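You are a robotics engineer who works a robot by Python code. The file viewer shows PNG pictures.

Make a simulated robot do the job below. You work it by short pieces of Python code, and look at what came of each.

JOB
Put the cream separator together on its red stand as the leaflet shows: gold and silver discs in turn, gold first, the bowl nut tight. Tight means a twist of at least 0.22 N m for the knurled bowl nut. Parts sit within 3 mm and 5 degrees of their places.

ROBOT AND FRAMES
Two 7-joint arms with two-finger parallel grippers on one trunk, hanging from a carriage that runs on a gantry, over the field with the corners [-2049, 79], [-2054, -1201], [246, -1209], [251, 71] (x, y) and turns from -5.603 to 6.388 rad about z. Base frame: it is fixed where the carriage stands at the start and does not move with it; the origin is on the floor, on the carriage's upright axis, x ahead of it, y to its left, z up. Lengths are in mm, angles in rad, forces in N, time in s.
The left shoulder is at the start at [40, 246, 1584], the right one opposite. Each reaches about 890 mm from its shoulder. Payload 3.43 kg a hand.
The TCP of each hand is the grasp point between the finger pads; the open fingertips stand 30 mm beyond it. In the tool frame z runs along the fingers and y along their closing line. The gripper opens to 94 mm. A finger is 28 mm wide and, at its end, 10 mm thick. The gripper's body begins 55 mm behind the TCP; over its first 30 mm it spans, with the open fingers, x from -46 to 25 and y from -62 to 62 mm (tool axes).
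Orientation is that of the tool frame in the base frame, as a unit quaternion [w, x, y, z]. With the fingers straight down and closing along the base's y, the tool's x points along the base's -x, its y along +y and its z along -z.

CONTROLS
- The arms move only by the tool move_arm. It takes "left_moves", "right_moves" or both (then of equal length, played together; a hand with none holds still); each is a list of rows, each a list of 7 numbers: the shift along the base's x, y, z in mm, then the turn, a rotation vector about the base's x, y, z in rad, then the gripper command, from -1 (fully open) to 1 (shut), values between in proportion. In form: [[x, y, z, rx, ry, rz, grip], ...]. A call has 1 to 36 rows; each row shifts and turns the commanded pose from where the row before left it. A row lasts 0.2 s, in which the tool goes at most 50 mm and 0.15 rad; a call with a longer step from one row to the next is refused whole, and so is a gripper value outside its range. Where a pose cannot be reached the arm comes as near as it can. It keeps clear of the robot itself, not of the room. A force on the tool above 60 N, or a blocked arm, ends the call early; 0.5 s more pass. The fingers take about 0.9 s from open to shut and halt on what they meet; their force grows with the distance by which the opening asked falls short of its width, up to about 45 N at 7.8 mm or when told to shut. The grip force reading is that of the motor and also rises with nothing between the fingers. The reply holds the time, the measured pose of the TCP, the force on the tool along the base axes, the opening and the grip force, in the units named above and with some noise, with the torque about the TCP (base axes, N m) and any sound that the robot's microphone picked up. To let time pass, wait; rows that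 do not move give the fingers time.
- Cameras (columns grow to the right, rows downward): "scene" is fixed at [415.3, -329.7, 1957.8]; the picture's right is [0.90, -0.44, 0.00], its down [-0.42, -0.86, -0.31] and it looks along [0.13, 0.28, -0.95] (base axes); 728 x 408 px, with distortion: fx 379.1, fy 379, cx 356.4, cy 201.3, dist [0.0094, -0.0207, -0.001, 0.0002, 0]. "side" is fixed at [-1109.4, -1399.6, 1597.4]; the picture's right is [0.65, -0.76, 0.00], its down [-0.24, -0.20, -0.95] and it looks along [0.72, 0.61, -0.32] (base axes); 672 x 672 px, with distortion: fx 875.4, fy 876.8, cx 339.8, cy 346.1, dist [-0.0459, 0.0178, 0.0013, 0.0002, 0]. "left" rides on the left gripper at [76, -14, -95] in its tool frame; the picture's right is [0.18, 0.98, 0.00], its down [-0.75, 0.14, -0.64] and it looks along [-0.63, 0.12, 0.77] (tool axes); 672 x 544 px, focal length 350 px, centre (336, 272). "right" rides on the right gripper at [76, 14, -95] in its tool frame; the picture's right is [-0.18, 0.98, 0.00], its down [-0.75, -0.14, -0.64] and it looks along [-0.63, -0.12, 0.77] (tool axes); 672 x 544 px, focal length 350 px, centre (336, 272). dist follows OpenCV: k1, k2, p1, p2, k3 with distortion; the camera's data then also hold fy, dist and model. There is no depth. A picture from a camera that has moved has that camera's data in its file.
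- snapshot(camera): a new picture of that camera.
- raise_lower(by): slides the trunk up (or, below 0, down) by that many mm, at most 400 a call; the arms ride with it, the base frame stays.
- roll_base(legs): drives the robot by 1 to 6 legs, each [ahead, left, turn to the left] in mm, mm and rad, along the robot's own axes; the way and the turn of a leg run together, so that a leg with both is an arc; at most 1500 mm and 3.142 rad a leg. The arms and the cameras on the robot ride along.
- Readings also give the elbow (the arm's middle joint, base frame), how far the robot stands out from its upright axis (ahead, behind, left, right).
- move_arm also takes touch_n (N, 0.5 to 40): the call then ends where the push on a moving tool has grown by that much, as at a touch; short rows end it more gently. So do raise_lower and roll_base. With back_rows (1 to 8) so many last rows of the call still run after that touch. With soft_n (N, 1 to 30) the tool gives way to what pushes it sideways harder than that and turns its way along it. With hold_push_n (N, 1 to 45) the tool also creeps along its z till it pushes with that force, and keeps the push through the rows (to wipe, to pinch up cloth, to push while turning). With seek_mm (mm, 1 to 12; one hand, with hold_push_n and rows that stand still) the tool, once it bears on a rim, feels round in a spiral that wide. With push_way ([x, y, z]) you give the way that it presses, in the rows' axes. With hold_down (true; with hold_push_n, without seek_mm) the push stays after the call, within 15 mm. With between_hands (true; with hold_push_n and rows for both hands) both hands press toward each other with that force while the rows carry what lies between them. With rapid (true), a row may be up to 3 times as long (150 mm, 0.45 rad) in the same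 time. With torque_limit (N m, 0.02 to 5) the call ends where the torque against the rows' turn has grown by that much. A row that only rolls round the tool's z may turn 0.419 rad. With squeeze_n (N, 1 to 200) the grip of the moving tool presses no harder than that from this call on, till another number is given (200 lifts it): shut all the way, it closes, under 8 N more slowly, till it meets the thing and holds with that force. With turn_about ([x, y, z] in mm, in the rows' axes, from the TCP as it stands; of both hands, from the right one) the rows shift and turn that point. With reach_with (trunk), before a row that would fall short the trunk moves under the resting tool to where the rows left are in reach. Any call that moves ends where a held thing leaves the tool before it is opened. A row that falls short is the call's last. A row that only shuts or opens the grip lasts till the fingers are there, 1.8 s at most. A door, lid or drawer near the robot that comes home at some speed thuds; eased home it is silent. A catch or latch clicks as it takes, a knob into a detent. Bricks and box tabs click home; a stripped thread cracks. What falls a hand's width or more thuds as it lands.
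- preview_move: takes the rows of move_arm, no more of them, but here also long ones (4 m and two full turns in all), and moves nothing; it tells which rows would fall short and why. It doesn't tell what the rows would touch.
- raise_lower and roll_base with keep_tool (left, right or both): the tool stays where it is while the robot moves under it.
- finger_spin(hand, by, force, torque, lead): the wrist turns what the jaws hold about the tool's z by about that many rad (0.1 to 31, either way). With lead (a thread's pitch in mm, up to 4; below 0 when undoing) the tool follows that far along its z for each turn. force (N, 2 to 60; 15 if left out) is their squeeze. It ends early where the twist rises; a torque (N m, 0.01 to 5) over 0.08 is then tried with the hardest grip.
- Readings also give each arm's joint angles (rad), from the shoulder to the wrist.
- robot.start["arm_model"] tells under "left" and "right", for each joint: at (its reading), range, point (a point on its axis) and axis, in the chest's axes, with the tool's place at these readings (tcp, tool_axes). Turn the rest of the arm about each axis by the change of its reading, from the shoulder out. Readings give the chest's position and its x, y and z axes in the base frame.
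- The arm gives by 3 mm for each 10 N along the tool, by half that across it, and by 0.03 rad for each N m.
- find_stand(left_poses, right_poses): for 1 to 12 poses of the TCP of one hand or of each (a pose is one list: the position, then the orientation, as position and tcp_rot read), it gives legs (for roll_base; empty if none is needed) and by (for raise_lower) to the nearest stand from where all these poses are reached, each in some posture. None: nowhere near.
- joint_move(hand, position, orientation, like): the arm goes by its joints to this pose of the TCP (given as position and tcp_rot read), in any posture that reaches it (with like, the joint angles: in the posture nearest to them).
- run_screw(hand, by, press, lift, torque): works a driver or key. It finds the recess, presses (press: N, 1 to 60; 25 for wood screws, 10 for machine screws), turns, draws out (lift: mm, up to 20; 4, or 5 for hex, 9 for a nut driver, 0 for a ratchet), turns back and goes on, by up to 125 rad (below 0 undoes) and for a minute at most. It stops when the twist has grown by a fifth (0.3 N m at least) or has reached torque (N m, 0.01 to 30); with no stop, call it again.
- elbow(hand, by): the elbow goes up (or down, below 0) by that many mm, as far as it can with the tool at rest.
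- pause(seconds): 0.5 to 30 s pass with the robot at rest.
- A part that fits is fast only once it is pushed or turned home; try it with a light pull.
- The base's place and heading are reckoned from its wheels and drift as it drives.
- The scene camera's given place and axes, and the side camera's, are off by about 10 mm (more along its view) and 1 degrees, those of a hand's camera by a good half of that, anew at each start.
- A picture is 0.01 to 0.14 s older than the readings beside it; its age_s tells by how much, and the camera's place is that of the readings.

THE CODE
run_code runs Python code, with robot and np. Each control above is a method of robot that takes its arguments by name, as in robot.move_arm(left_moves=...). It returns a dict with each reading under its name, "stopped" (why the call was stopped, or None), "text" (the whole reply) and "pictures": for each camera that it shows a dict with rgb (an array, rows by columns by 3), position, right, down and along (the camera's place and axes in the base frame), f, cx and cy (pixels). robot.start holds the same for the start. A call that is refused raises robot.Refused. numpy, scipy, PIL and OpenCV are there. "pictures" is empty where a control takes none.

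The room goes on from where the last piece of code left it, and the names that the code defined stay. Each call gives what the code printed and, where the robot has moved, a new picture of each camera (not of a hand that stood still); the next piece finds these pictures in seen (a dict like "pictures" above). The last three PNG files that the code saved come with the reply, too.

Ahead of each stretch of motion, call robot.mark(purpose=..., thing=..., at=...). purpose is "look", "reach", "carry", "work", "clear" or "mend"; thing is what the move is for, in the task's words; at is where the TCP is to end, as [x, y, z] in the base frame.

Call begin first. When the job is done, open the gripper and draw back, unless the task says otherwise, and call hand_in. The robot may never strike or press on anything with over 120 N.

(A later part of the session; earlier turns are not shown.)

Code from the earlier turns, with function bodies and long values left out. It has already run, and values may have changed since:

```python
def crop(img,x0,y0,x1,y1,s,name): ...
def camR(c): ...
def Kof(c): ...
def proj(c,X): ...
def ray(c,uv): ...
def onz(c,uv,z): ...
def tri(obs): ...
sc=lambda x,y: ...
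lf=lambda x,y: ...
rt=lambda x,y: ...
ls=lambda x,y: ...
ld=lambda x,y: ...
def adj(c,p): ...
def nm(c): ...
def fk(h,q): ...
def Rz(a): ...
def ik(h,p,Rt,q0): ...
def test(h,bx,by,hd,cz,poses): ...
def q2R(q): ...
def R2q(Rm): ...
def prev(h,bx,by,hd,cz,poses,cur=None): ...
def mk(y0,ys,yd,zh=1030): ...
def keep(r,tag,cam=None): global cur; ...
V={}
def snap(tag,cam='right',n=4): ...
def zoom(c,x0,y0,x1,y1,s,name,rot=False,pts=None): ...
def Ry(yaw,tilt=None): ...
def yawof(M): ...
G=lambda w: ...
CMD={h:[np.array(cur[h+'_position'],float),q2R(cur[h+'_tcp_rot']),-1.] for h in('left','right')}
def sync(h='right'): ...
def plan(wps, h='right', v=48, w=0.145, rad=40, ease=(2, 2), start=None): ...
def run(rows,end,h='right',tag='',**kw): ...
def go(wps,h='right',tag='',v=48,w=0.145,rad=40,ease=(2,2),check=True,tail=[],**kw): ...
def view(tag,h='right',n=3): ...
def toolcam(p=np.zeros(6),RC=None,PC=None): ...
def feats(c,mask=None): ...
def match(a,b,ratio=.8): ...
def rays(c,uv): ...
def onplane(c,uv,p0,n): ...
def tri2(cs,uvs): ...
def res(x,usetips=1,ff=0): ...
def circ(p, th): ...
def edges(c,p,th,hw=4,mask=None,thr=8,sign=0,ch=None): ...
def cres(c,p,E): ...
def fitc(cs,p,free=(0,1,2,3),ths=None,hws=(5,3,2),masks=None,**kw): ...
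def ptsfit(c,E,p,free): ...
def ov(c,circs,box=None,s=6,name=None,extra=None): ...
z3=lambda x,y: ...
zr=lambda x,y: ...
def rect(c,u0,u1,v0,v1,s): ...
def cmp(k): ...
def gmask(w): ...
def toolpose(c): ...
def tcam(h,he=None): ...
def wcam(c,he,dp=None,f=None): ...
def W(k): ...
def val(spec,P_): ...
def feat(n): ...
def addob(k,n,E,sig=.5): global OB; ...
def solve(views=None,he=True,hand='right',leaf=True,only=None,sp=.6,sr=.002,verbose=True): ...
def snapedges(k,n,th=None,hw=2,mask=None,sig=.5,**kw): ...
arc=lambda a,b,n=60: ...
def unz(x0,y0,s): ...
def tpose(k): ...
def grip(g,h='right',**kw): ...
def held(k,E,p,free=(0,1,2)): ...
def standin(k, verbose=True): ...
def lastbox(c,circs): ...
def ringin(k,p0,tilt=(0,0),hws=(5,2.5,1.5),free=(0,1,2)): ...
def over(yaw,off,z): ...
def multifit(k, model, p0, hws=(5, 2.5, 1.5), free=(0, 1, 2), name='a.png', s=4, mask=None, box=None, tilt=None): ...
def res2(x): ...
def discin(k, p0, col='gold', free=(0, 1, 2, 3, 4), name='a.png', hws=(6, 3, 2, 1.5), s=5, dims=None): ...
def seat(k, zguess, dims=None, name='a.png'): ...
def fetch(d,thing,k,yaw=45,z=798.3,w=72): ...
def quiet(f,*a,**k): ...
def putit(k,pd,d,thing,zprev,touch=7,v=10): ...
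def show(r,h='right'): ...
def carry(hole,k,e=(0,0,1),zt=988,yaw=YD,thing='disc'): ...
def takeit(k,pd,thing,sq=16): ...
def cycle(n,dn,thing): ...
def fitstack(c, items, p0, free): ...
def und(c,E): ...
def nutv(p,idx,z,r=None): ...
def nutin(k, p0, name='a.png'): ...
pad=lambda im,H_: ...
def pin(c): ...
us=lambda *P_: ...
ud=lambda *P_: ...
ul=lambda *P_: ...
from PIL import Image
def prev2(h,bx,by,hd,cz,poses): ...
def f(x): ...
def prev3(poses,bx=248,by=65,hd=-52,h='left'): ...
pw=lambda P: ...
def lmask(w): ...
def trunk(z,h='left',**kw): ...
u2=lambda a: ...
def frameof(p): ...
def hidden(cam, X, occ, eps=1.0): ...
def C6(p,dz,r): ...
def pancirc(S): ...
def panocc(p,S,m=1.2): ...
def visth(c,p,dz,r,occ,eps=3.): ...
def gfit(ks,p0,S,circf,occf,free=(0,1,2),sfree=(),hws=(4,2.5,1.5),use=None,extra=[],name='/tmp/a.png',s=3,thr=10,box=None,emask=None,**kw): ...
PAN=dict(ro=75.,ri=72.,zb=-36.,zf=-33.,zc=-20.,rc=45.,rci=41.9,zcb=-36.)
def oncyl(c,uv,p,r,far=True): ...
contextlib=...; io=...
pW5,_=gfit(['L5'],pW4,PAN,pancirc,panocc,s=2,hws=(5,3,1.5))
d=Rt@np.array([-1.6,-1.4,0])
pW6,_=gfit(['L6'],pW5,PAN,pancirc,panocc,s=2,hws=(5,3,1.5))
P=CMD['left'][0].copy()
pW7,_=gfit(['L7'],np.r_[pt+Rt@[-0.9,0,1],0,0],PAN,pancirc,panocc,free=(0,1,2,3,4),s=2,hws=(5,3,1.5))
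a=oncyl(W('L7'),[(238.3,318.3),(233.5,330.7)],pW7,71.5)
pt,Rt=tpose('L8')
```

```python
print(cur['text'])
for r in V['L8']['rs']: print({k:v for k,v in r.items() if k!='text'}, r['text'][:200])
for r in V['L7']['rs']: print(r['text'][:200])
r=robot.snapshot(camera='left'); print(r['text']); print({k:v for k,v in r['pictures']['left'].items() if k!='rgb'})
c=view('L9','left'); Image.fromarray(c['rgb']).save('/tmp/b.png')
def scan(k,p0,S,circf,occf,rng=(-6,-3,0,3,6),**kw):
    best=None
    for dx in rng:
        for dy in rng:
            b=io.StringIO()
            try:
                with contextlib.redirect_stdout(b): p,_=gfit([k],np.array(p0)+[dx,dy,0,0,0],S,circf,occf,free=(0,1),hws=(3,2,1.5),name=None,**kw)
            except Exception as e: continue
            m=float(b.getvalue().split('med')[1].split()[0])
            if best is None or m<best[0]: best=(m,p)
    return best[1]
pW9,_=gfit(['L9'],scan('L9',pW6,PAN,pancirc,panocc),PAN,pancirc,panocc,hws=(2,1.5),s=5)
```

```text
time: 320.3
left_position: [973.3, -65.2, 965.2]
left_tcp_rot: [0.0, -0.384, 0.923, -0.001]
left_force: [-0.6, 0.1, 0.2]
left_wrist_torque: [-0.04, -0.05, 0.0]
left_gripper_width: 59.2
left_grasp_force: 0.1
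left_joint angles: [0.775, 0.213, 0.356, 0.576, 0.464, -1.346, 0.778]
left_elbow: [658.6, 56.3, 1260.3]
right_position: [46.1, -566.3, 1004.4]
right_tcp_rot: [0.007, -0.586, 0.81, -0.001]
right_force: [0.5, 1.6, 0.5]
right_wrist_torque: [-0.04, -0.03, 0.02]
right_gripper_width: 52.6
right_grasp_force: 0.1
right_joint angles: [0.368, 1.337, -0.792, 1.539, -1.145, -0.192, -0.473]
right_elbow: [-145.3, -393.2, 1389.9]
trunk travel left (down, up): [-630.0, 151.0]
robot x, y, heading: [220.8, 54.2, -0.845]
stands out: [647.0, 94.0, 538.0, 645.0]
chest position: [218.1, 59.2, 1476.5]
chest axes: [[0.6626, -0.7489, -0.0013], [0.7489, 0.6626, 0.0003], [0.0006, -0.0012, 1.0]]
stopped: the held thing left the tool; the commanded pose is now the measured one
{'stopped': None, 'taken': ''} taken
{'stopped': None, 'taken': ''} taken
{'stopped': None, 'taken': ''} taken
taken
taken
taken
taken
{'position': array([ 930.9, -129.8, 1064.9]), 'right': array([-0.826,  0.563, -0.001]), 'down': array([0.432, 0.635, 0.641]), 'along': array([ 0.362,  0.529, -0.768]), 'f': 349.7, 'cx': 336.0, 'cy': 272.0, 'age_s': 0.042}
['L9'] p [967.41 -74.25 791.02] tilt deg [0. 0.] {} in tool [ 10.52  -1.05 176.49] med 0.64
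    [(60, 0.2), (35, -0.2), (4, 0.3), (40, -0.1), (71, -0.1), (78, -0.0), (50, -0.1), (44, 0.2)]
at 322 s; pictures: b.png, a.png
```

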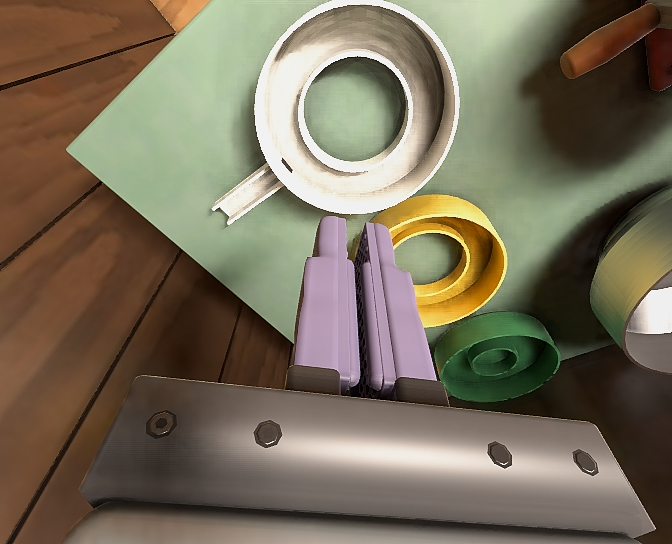

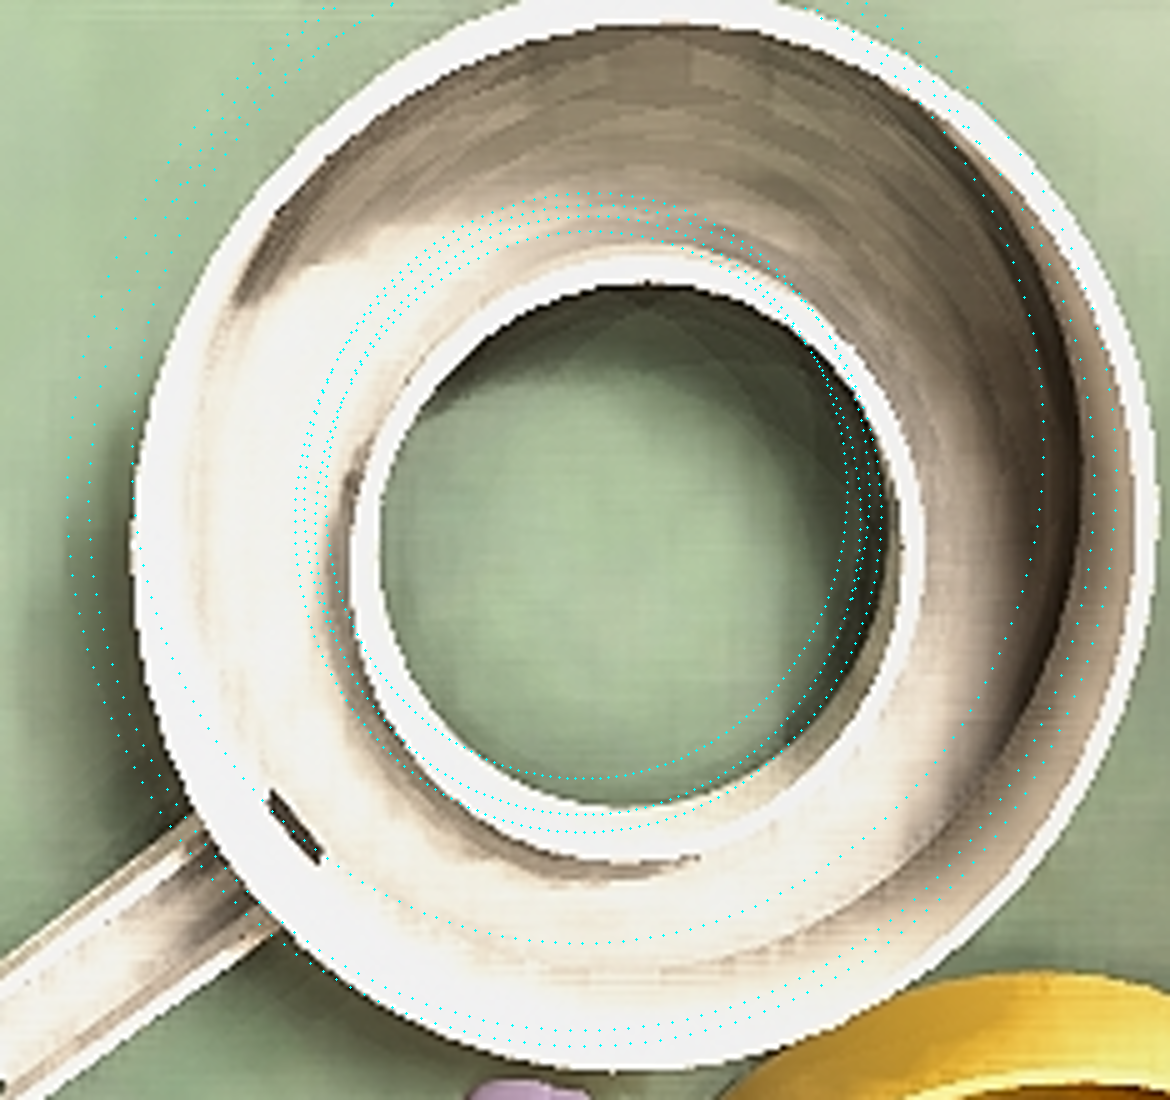

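```python
r=keep(robot.pause(seconds=0.5),'p'); show(r,'left'); sync('left'); sync('right')
print({k:c['w'] for k,c in V.items() if 'w' in c and k[-1] in 'gh' or k in('r12','r13','r18','r19')})
c=view('L9','left',4)
pW9,_=gfit(['L9'],scan('L9',[967,-63,790.9,0,0],PAN,pancirc,panocc,rng=(-3,0,3)),PAN,pancirc,panocc,hws=(2,1.5),s=5)
```

```text
t 322.9 stop None | p [974.0, -67.3, 968.6] yaw 45.0 z [-0.001, -0.003, -1.0] F [0.2, 1.0, 0.8] T [-0.03, 0.01, 0.01] w 0.2 gf 17.2 chest z 1478.2
{'r12': 71.2, 'r13': 71.2, 'r18': 55.2, 'r19': 55.2, 'D2g': 55.5, 'D2h': 55.5, 'D3g': 55.5, 'D3h': 55.5, 'D4g': 55.8, 'D4h': 55.8, 'D5g': 55.6, 'D5h': 55.6, 'D6g': 55.7, 'D6h': 55.7, 'D7g': 56.0, 'D7h': 56.0, 'D8g': 55.6, 'D8h': 55.6, 'D9g': 55.6, 'D9h': 55.6, 'D10g': 55.8, 'D10h': 55.8, 'Bg': 57.5, 'Bh': 57.4, 'Hg': 70.3, 'Hh': 70.2, 'Ng': 34.4, 'Nh': 34.4}
['L9'] p [964.68 -65.77 790.28] tilt deg [0. 0.] {} in tool [  5.76   7.74 178.87] med 0.17
    [(153, -0.1), (95, 0.1), (18, -0.1), (124, -0.1), (159, -0.1), (119, 0.2), (125, 0.1), (65, 0.2)]
at 323 s; pictures: scene, left, side, a.png
```

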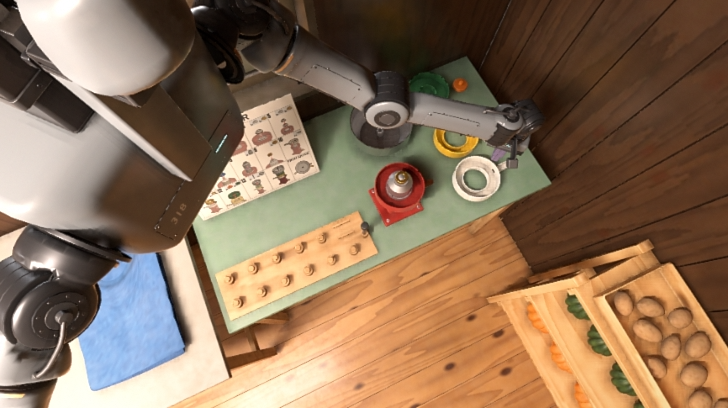

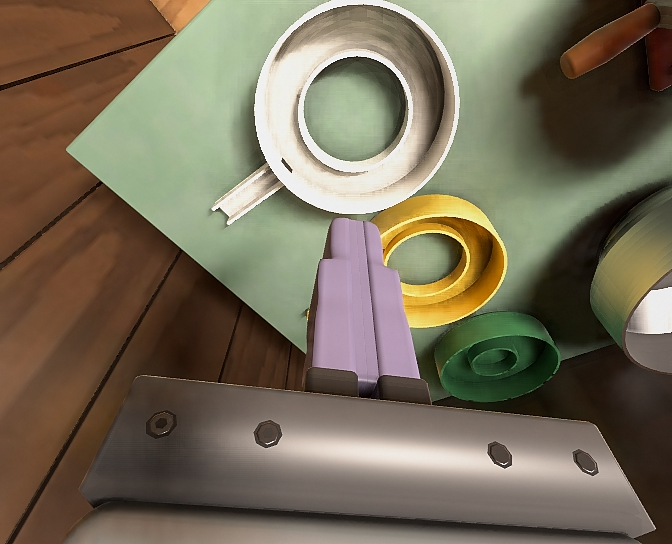

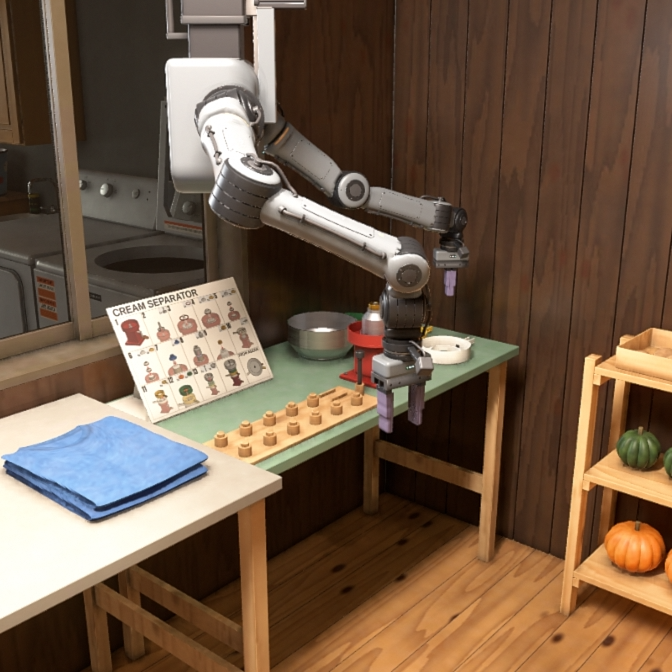

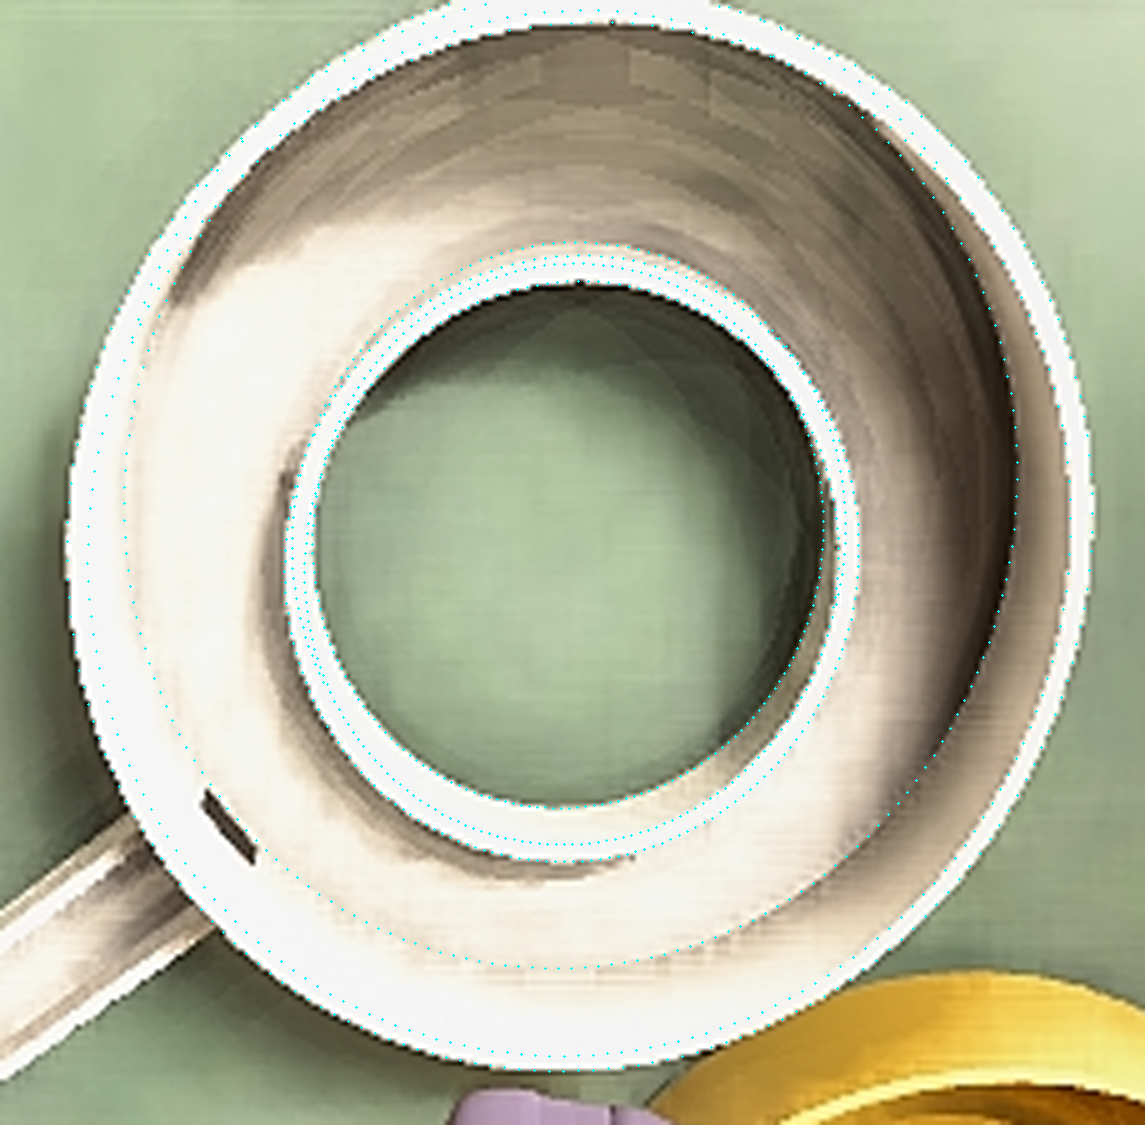

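```python
def spoutdir(k,p,uvs,z=-24.3):
    c=W(k); T2=np.array([onz(c,u,p[2]+z) for u in uvs]); m=T2.mean(0)-p[:3]; print('spout',np.linalg.norm(T2[0]-T2[1]).round(1),np.linalg.norm(m[:2]).round(1),np.degrees(np.arctan2(m[1],m[0])).round(2))
zoom(V['L9'],200,140,310,240,8,'/tmp/a.png')
zoom(V['L9'],290,190,570,410,5,'/tmp/b.png')
```

```text
at 323 s; pictures: a.png, b.png
```

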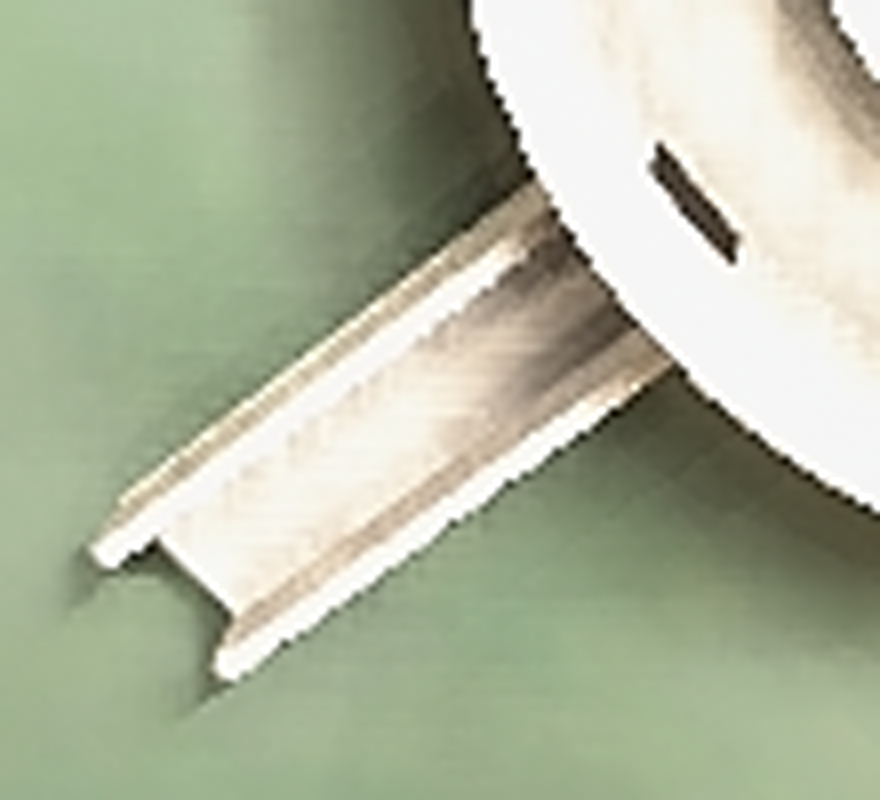

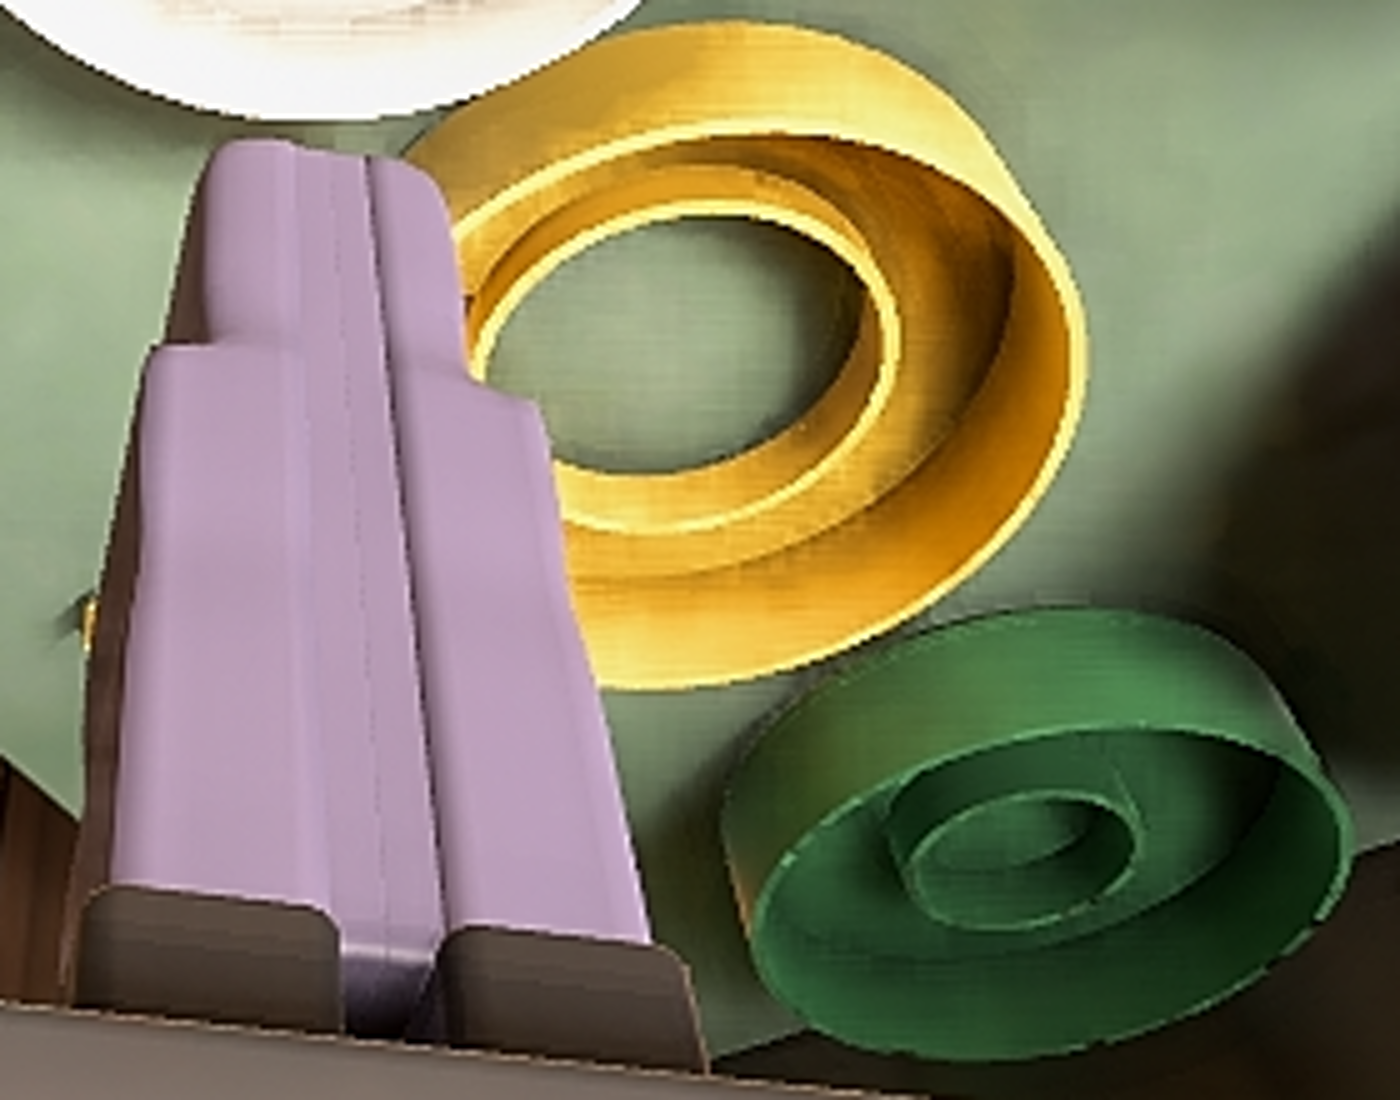

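```python
spoutdir('L9',pW9,unz(200,140,8)((102,555),(228,672)))
pY9,SY=gfit(['L9'],scan('L9',[985,100,790.5,0,0],PAN,pancirc,panocc),PAN,pancirc,panocc,free=(0,1,2),sfree=('zb','zf','zc','rc','rci'),hws=(2,1.5),s=5,name='/tmp/b.png')
P=pW9[:3]*[1,1,0]+[0.7,0,0]
robot.mark(purpose='mend',thing='white spout',at=[P[0],P[1],790])
go([(P+[0,0,960],Ry(45),-1)],'left',v=4,ease=(0,0),tail=[-1],squeeze_n=200)
trunk(1330)
c=view('L10','left'); pW10,_=gfit(['L10'],pW9,PAN,pancirc,panocc,s=2,hws=(5,3,1.5))
```

```text
spout 20.1 156.9 1.59
['L9'] p [982.94 102.65 790.25] tilt deg [0. 0.] {'zb': -35.9, 'zf': -32.84, 'zc': -20.07, 'rc': 45.04, 'rci': 41.76} in tool [-126.33  113.8   178.54] med 0.07
    [(92, -0.0), (85, 0.0), (46, 0.0), (48, -0.0), (112, 0.0), (119, 0.0), (50, -0.0), (63, -0.0)]
t 324.2 stop None | p [964.9, -66.0, 961.1] yaw 45.2 z [0.002, -0.004, -1.0] F [0.4, 0.2, 0.3] T [-0.01, 0.01, 0.01] w 93.6 gf 0.0 chest z 1478.2
t 326.6 stop None | p [964.8, -65.6, 813.4] yaw 45.0 z [-0.001, -0.003, -1.0] F [-0.1, 0.7, 1.1] T [0.03, 0.02, -0.01] w 93.6 gf 0.1 chest z 1330.6
['L10'] p [964.12 -65.57 791.67] tilt deg [0. 0.] {} in tool [ 0.7   0.6  22.82] med 0.17
    [(109, 0.1), (129, -0.1), (30, 0.2), (87, -0.2), (178, -0.0), (112, 0.1), (113, 0.0), (59, 0.2)]
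at 327 s; pictures: scene, right, left, side, b.png, a.png
```

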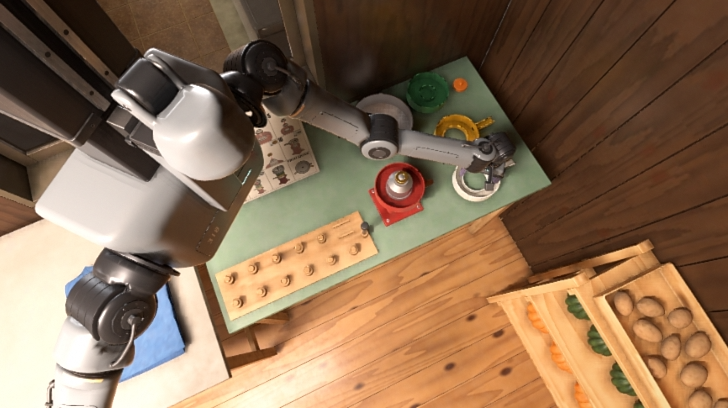

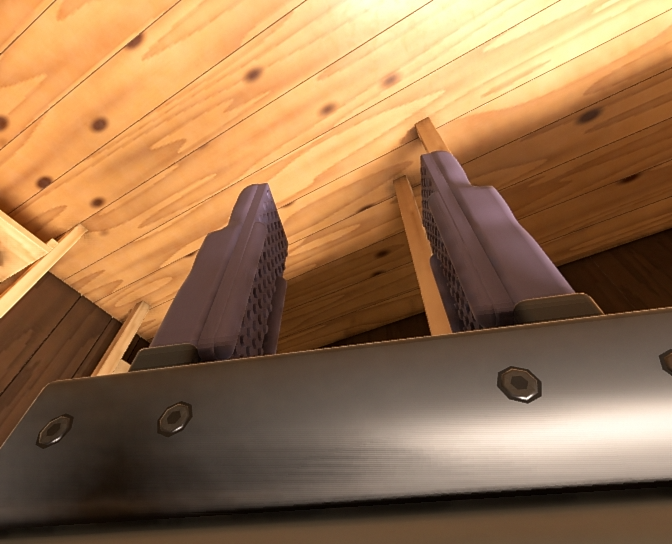

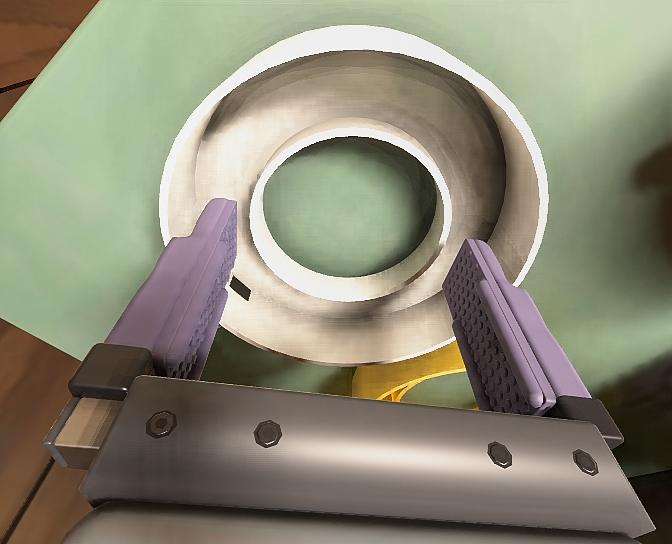

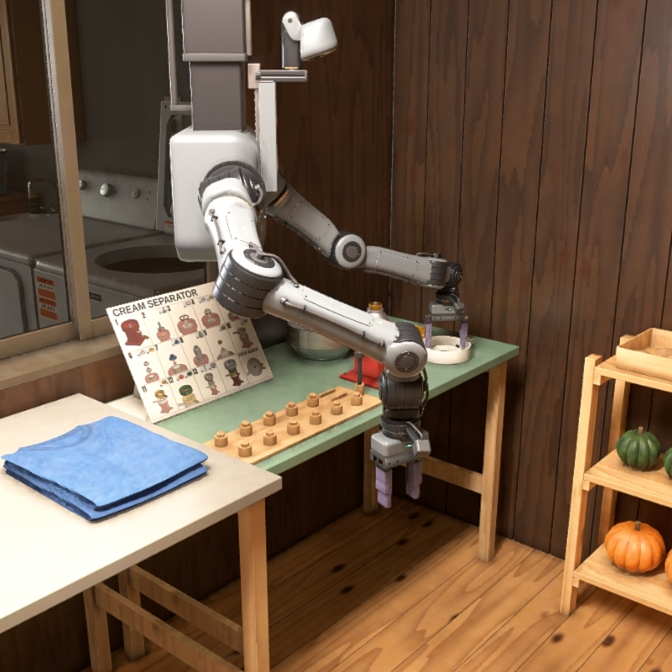

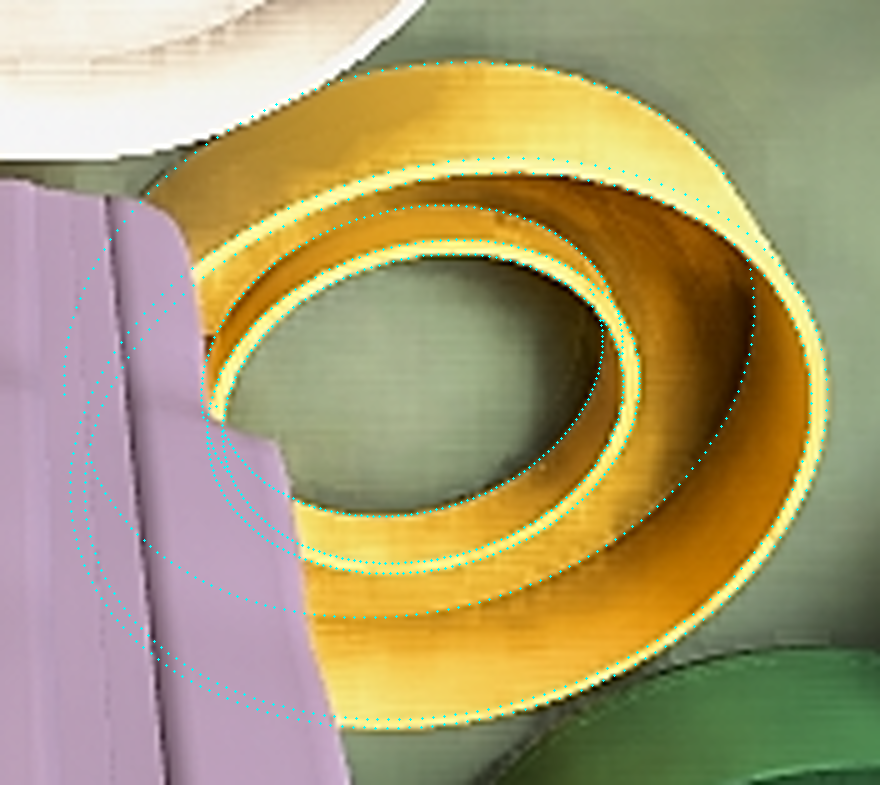

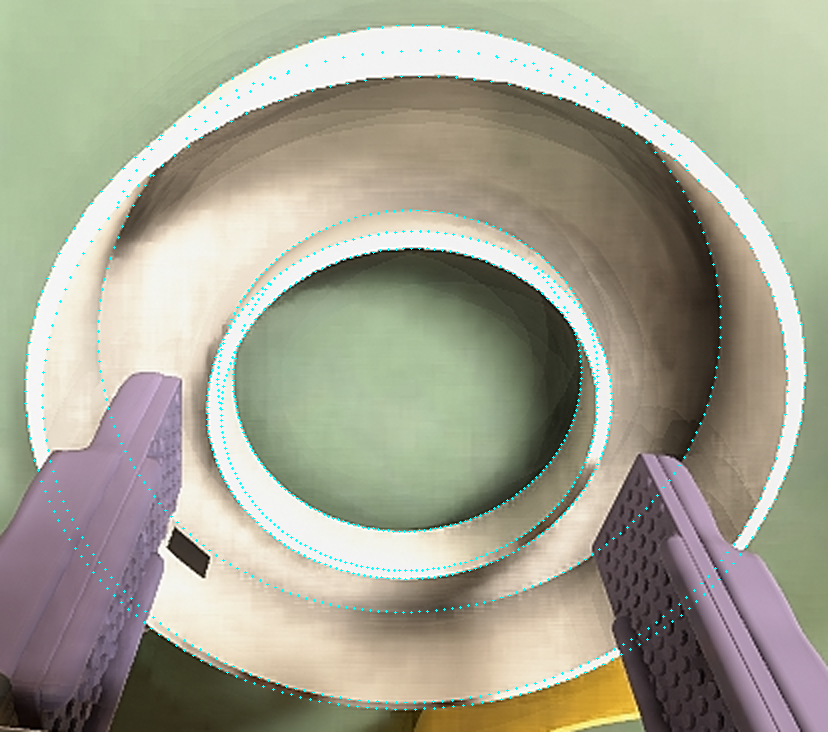

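```python
pt,Rt=tpose('L10'); d=Rt@np.array([0.4,0.4,0]); d[2]=0; P=CMD['left'][0]+d
go([(P+[0,0,-8],Ry(46),None),(P+[0,0,-26.5],None,None)],'left',v=5,ease=(0,4),rad=2,touch_n=3)
c=view('L11','left'); pW11,_=gfit(['L11'],pW10,PAN,pancirc,panocc,s=2,hws=(5,3,1.5)); print(CMD['left'][0])
```

```text
t 328.8 stop stopped in row 8 (left hand): the force on the tool changed by as much as was asked; the commanded pose now lies on the row's line, as far along as the tool got | p [965.0, -65.8, 789.6] yaw 45.9 z [0.002, -0.004, -1.0] F [0.7, 0.1, 0.0] T [0.01, 0.0, -0.02] w 93.6 gf 0.1 chest z 1330.5
['L11'] p [964.84 -67.18 790.42] tilt deg [0. 0.] {} in tool [ 1.18 -0.54 -0.68] med 0.17
    [(76, 0.1), (101, -0.2), (30, 0.3), (86, -0.2), (134, -0.0), (110, 0.1), (112, 0.0), (53, 0.2)]
[965.  -65.8 789.6]
at 329 s; pictures: scene, left, side, a.png
```

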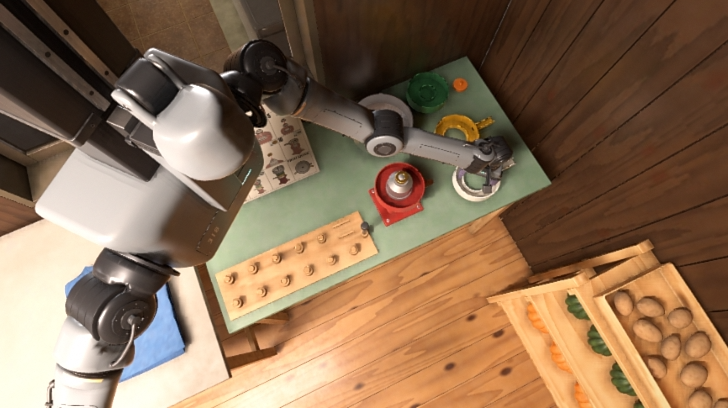

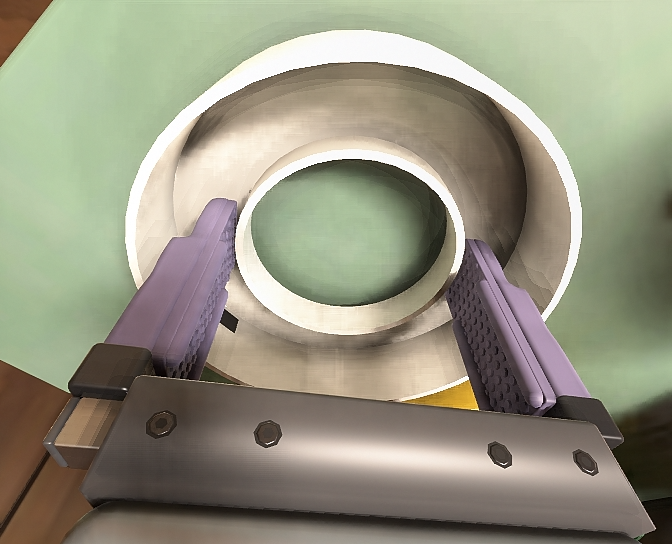

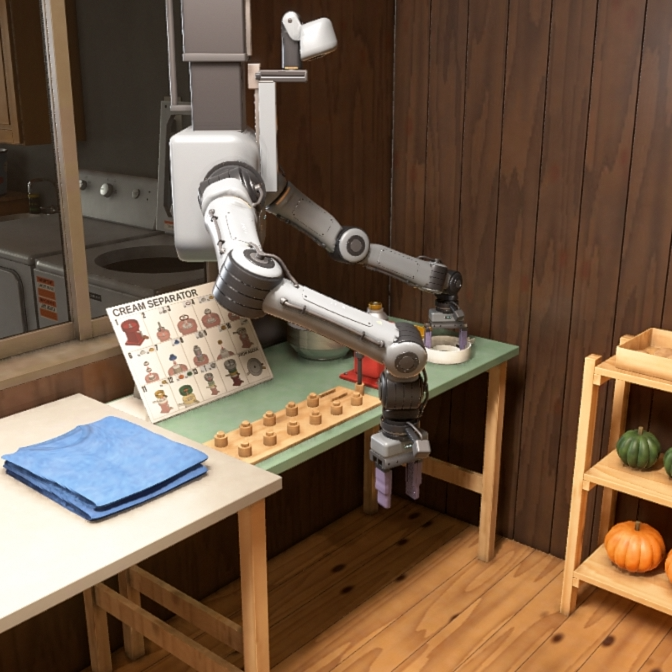

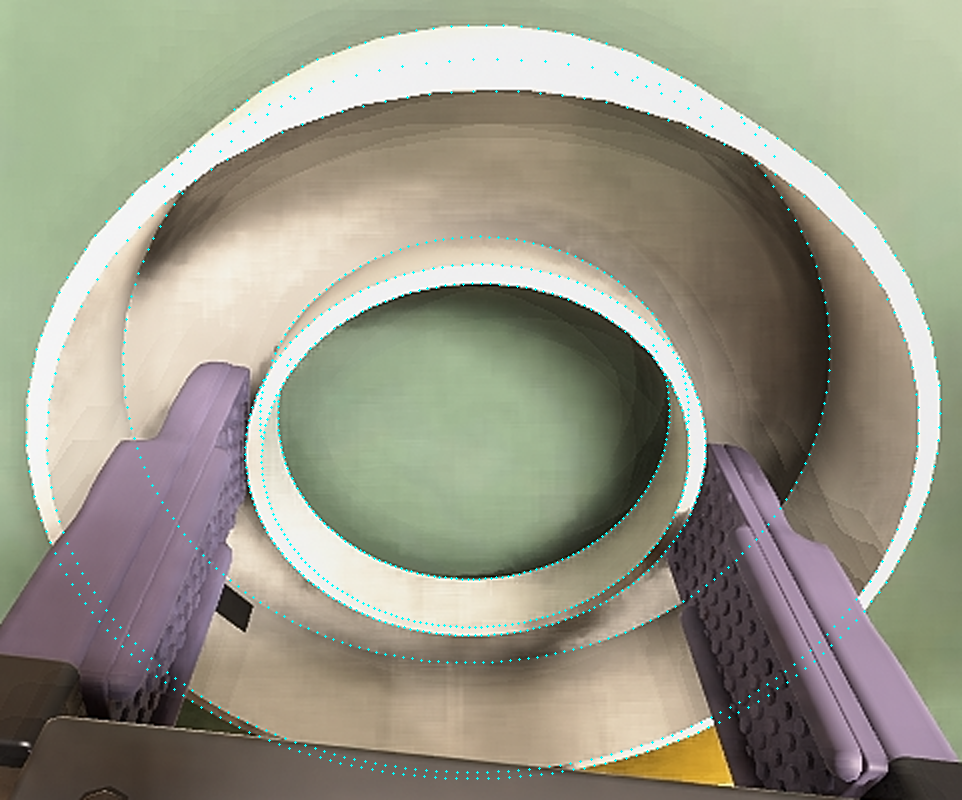

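```python
def inhand(k,t0,S=PAN,cf=pancirc,of=panocc,name='/tmp/a.png',**kw):
    view(k,'left',2); pt,Rt=tpose(k); p,_=gfit([k],np.r_[pt+Rt@np.array(t0,float),0,0],S,cf,of,free=(0,1,2,3,4),s=2,hws=(5,3,1.5),name=name,**kw); return p,Rt.T@(p[:3]-pt)
a=oncyl(W('L11'),[(238.3,319.0),(237.0,333.3)],pW11,71.5); print(a)
grip(G(82.5),'left')
robot.mark(purpose='carry',thing='white spout',at=[691,-15,927])
go([(CMD['left'][0]+[0,0,6],None,None)],'left',v=3,ease=(1,0))
p,t0=inhand('L12',[0,0,-0.7])
r=keep(robot.pause(seconds=1.0),'p'); show(r,'left'); print(r['left_mean force'])
p,t1=inhand('L13',t0)
if abs(t1[2]-t0[2])<0.7:
    trunk(cur['chest position'][2]+20,touch_n=20)
    p,t2=inhand('L14',t1)
```

```text
[[  6.377 -30.51 ]
 [  7.625 -22.137]]
t 329.3 stop None | p [964.9, -65.9, 789.6] yaw 45.9 z [0.001, -0.002, -1.0] F [1.0, -0.5, 0.2] T [0.01, 0.08, 0.02] w 86.5 gf 18.8 chest z 1330.5
t 330.2 stop None | p [965.3, -66.0, 793.9] yaw 45.8 z [0.0, 0.0, -1.0] F [1.0, -0.2, -1.4] T [-0.03, -0.01, 0.02] w 86.8 gf 22.0 chest z 1330.5
['L12'] p [963.74 -67.   795.27] tilt deg [ 0.07 -0.02] {} in tool [ 1.01  0.08 -0.68] med 0.15
    [(73, 0.1), (101, -0.1), (30, 0.2), (95, -0.2), (125, 0.1), (99, 0.1), (108, 0.1), (49, 0.2)]
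t 331.2 stop None | p [964.8, -66.3, 794.4] yaw 46.0 z [0.0, 0.0, -1.0] F [0.2, -0.2, -1.1] T [-0.01, 0.01, 0.02] w 86.8 gf 22.2 chest z 1330.5
[-0.09, 0.09, -0.98]
['L13'] p [964.5  -67.15 796.  ] tilt deg [ 0.05 -0.01] {} in tool [ 1.01  0.08 -0.68] med 0.16
    [(74, 0.1), (100, -0.1), (30, 0.2), (95, -0.2), (126, 0.1), (99, 0.1), (108, 0.1), (48, 0.2)]
t 333.2 stop None | p [965.4, -65.7, 815.0] yaw 46.0 z [0.0, 0.0, -1.0] F [-0.3, 0.3, -0.9] T [0.0, 0.03, 0.03] w 86.8 gf 22.6 chest z 1350.7
['L14'] p [963.6 -67.  816.4] tilt deg [ 0.08 -0.05] {} in tool [ 1.01  0.08 -0.68] med 0.16
    [(75, 0.1), (100, -0.1), (30, 0.1), (96, -0.2), (126, 0.1), (108, 0.0), (107, 0.1), (53, 0.2)]
at 333 s; pictures: scene, right, left, side, a.png
```

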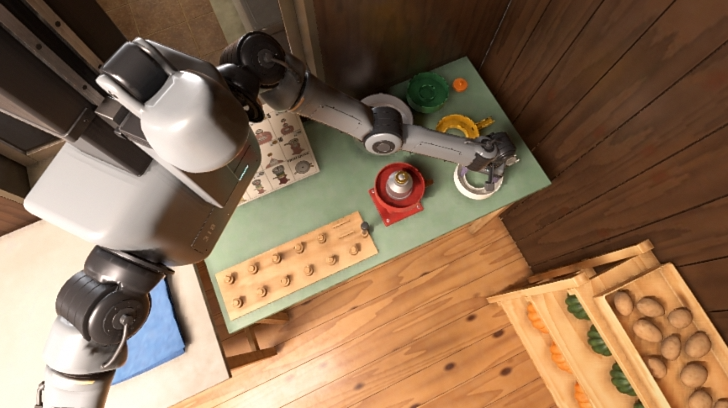

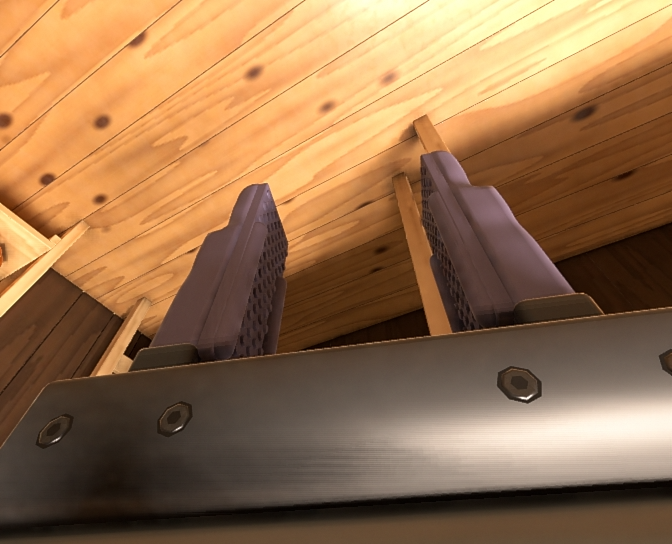

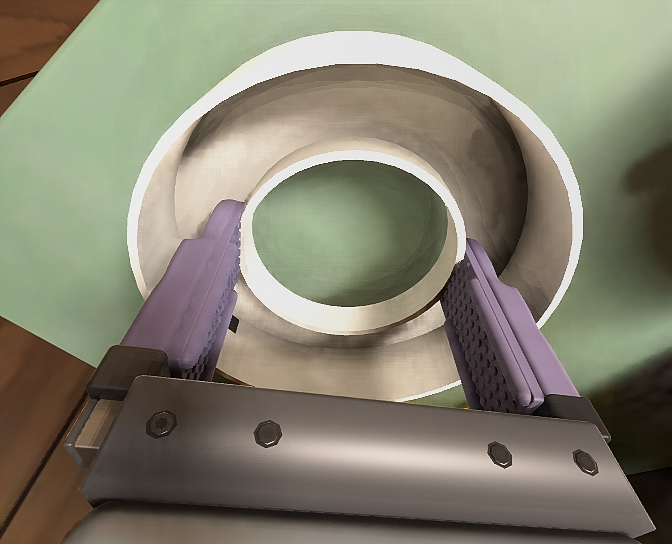

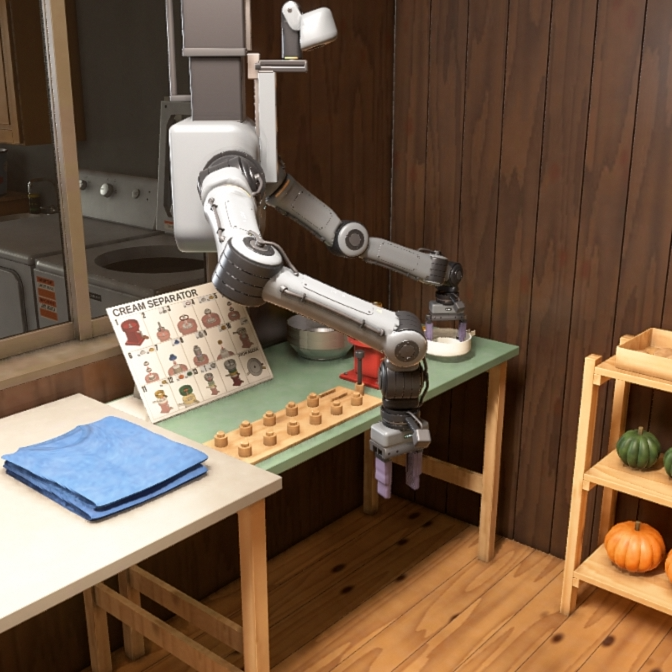

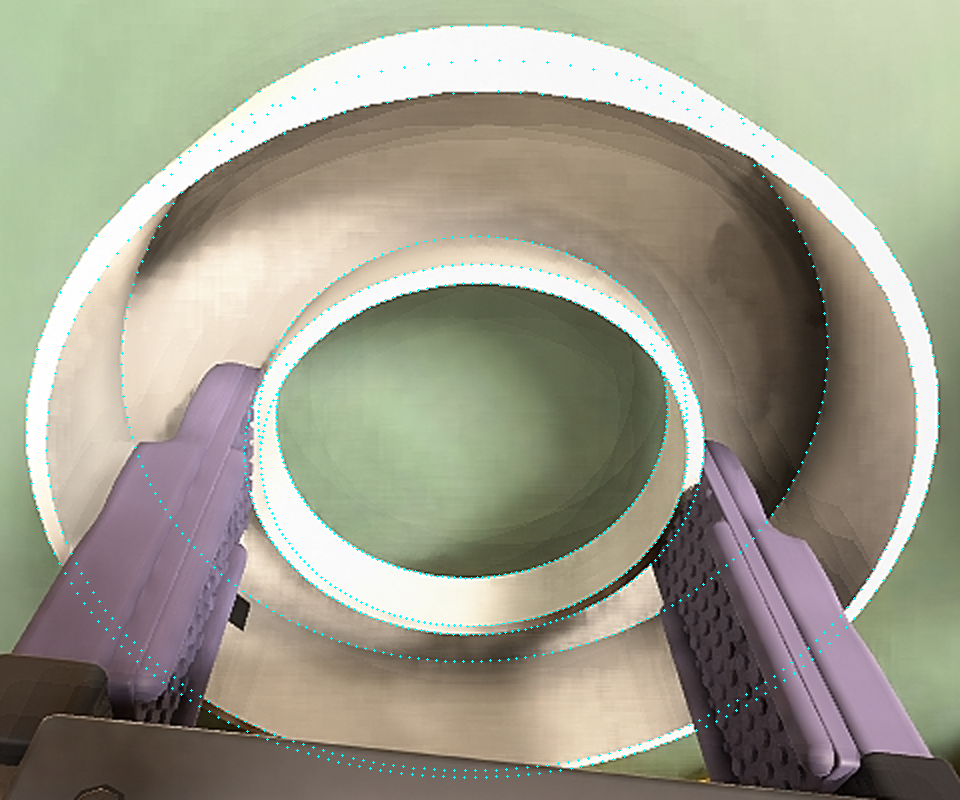

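```python
trunk(1550,touch_n=20)
p,t2=inhand('L15',t1)
zoom(V['L15'],215,300,265,350,14,'/tmp/b.png')
d5=snap('d5','side',6); zoom(d5,400,230,500,310,12,'/tmp/c.png')
```

```text
t 346.1 stop None | p [964.8, -66.7, 1012.9] yaw 45.9 z [-0.004, -0.002, -1.0] F [0.1, -0.1, -0.7] T [-0.02, -0.04, -0.01] w 86.8 gf 22.0 chest z 1548.1
['L15'] p [ 963.11  -67.28 1014.64] tilt deg [0.07 0.09] {} in tool [ 1.    0.07 -0.69] med 0.16
    [(73, 0.1), (101, -0.2), (30, 0.1), (78, -0.2), (127, 0.1), (99, 0.1), (105, 0.1), (51, 0.2)]
at 346 s; pictures: scene, right, left, side, a.png, b.png, c.png
```

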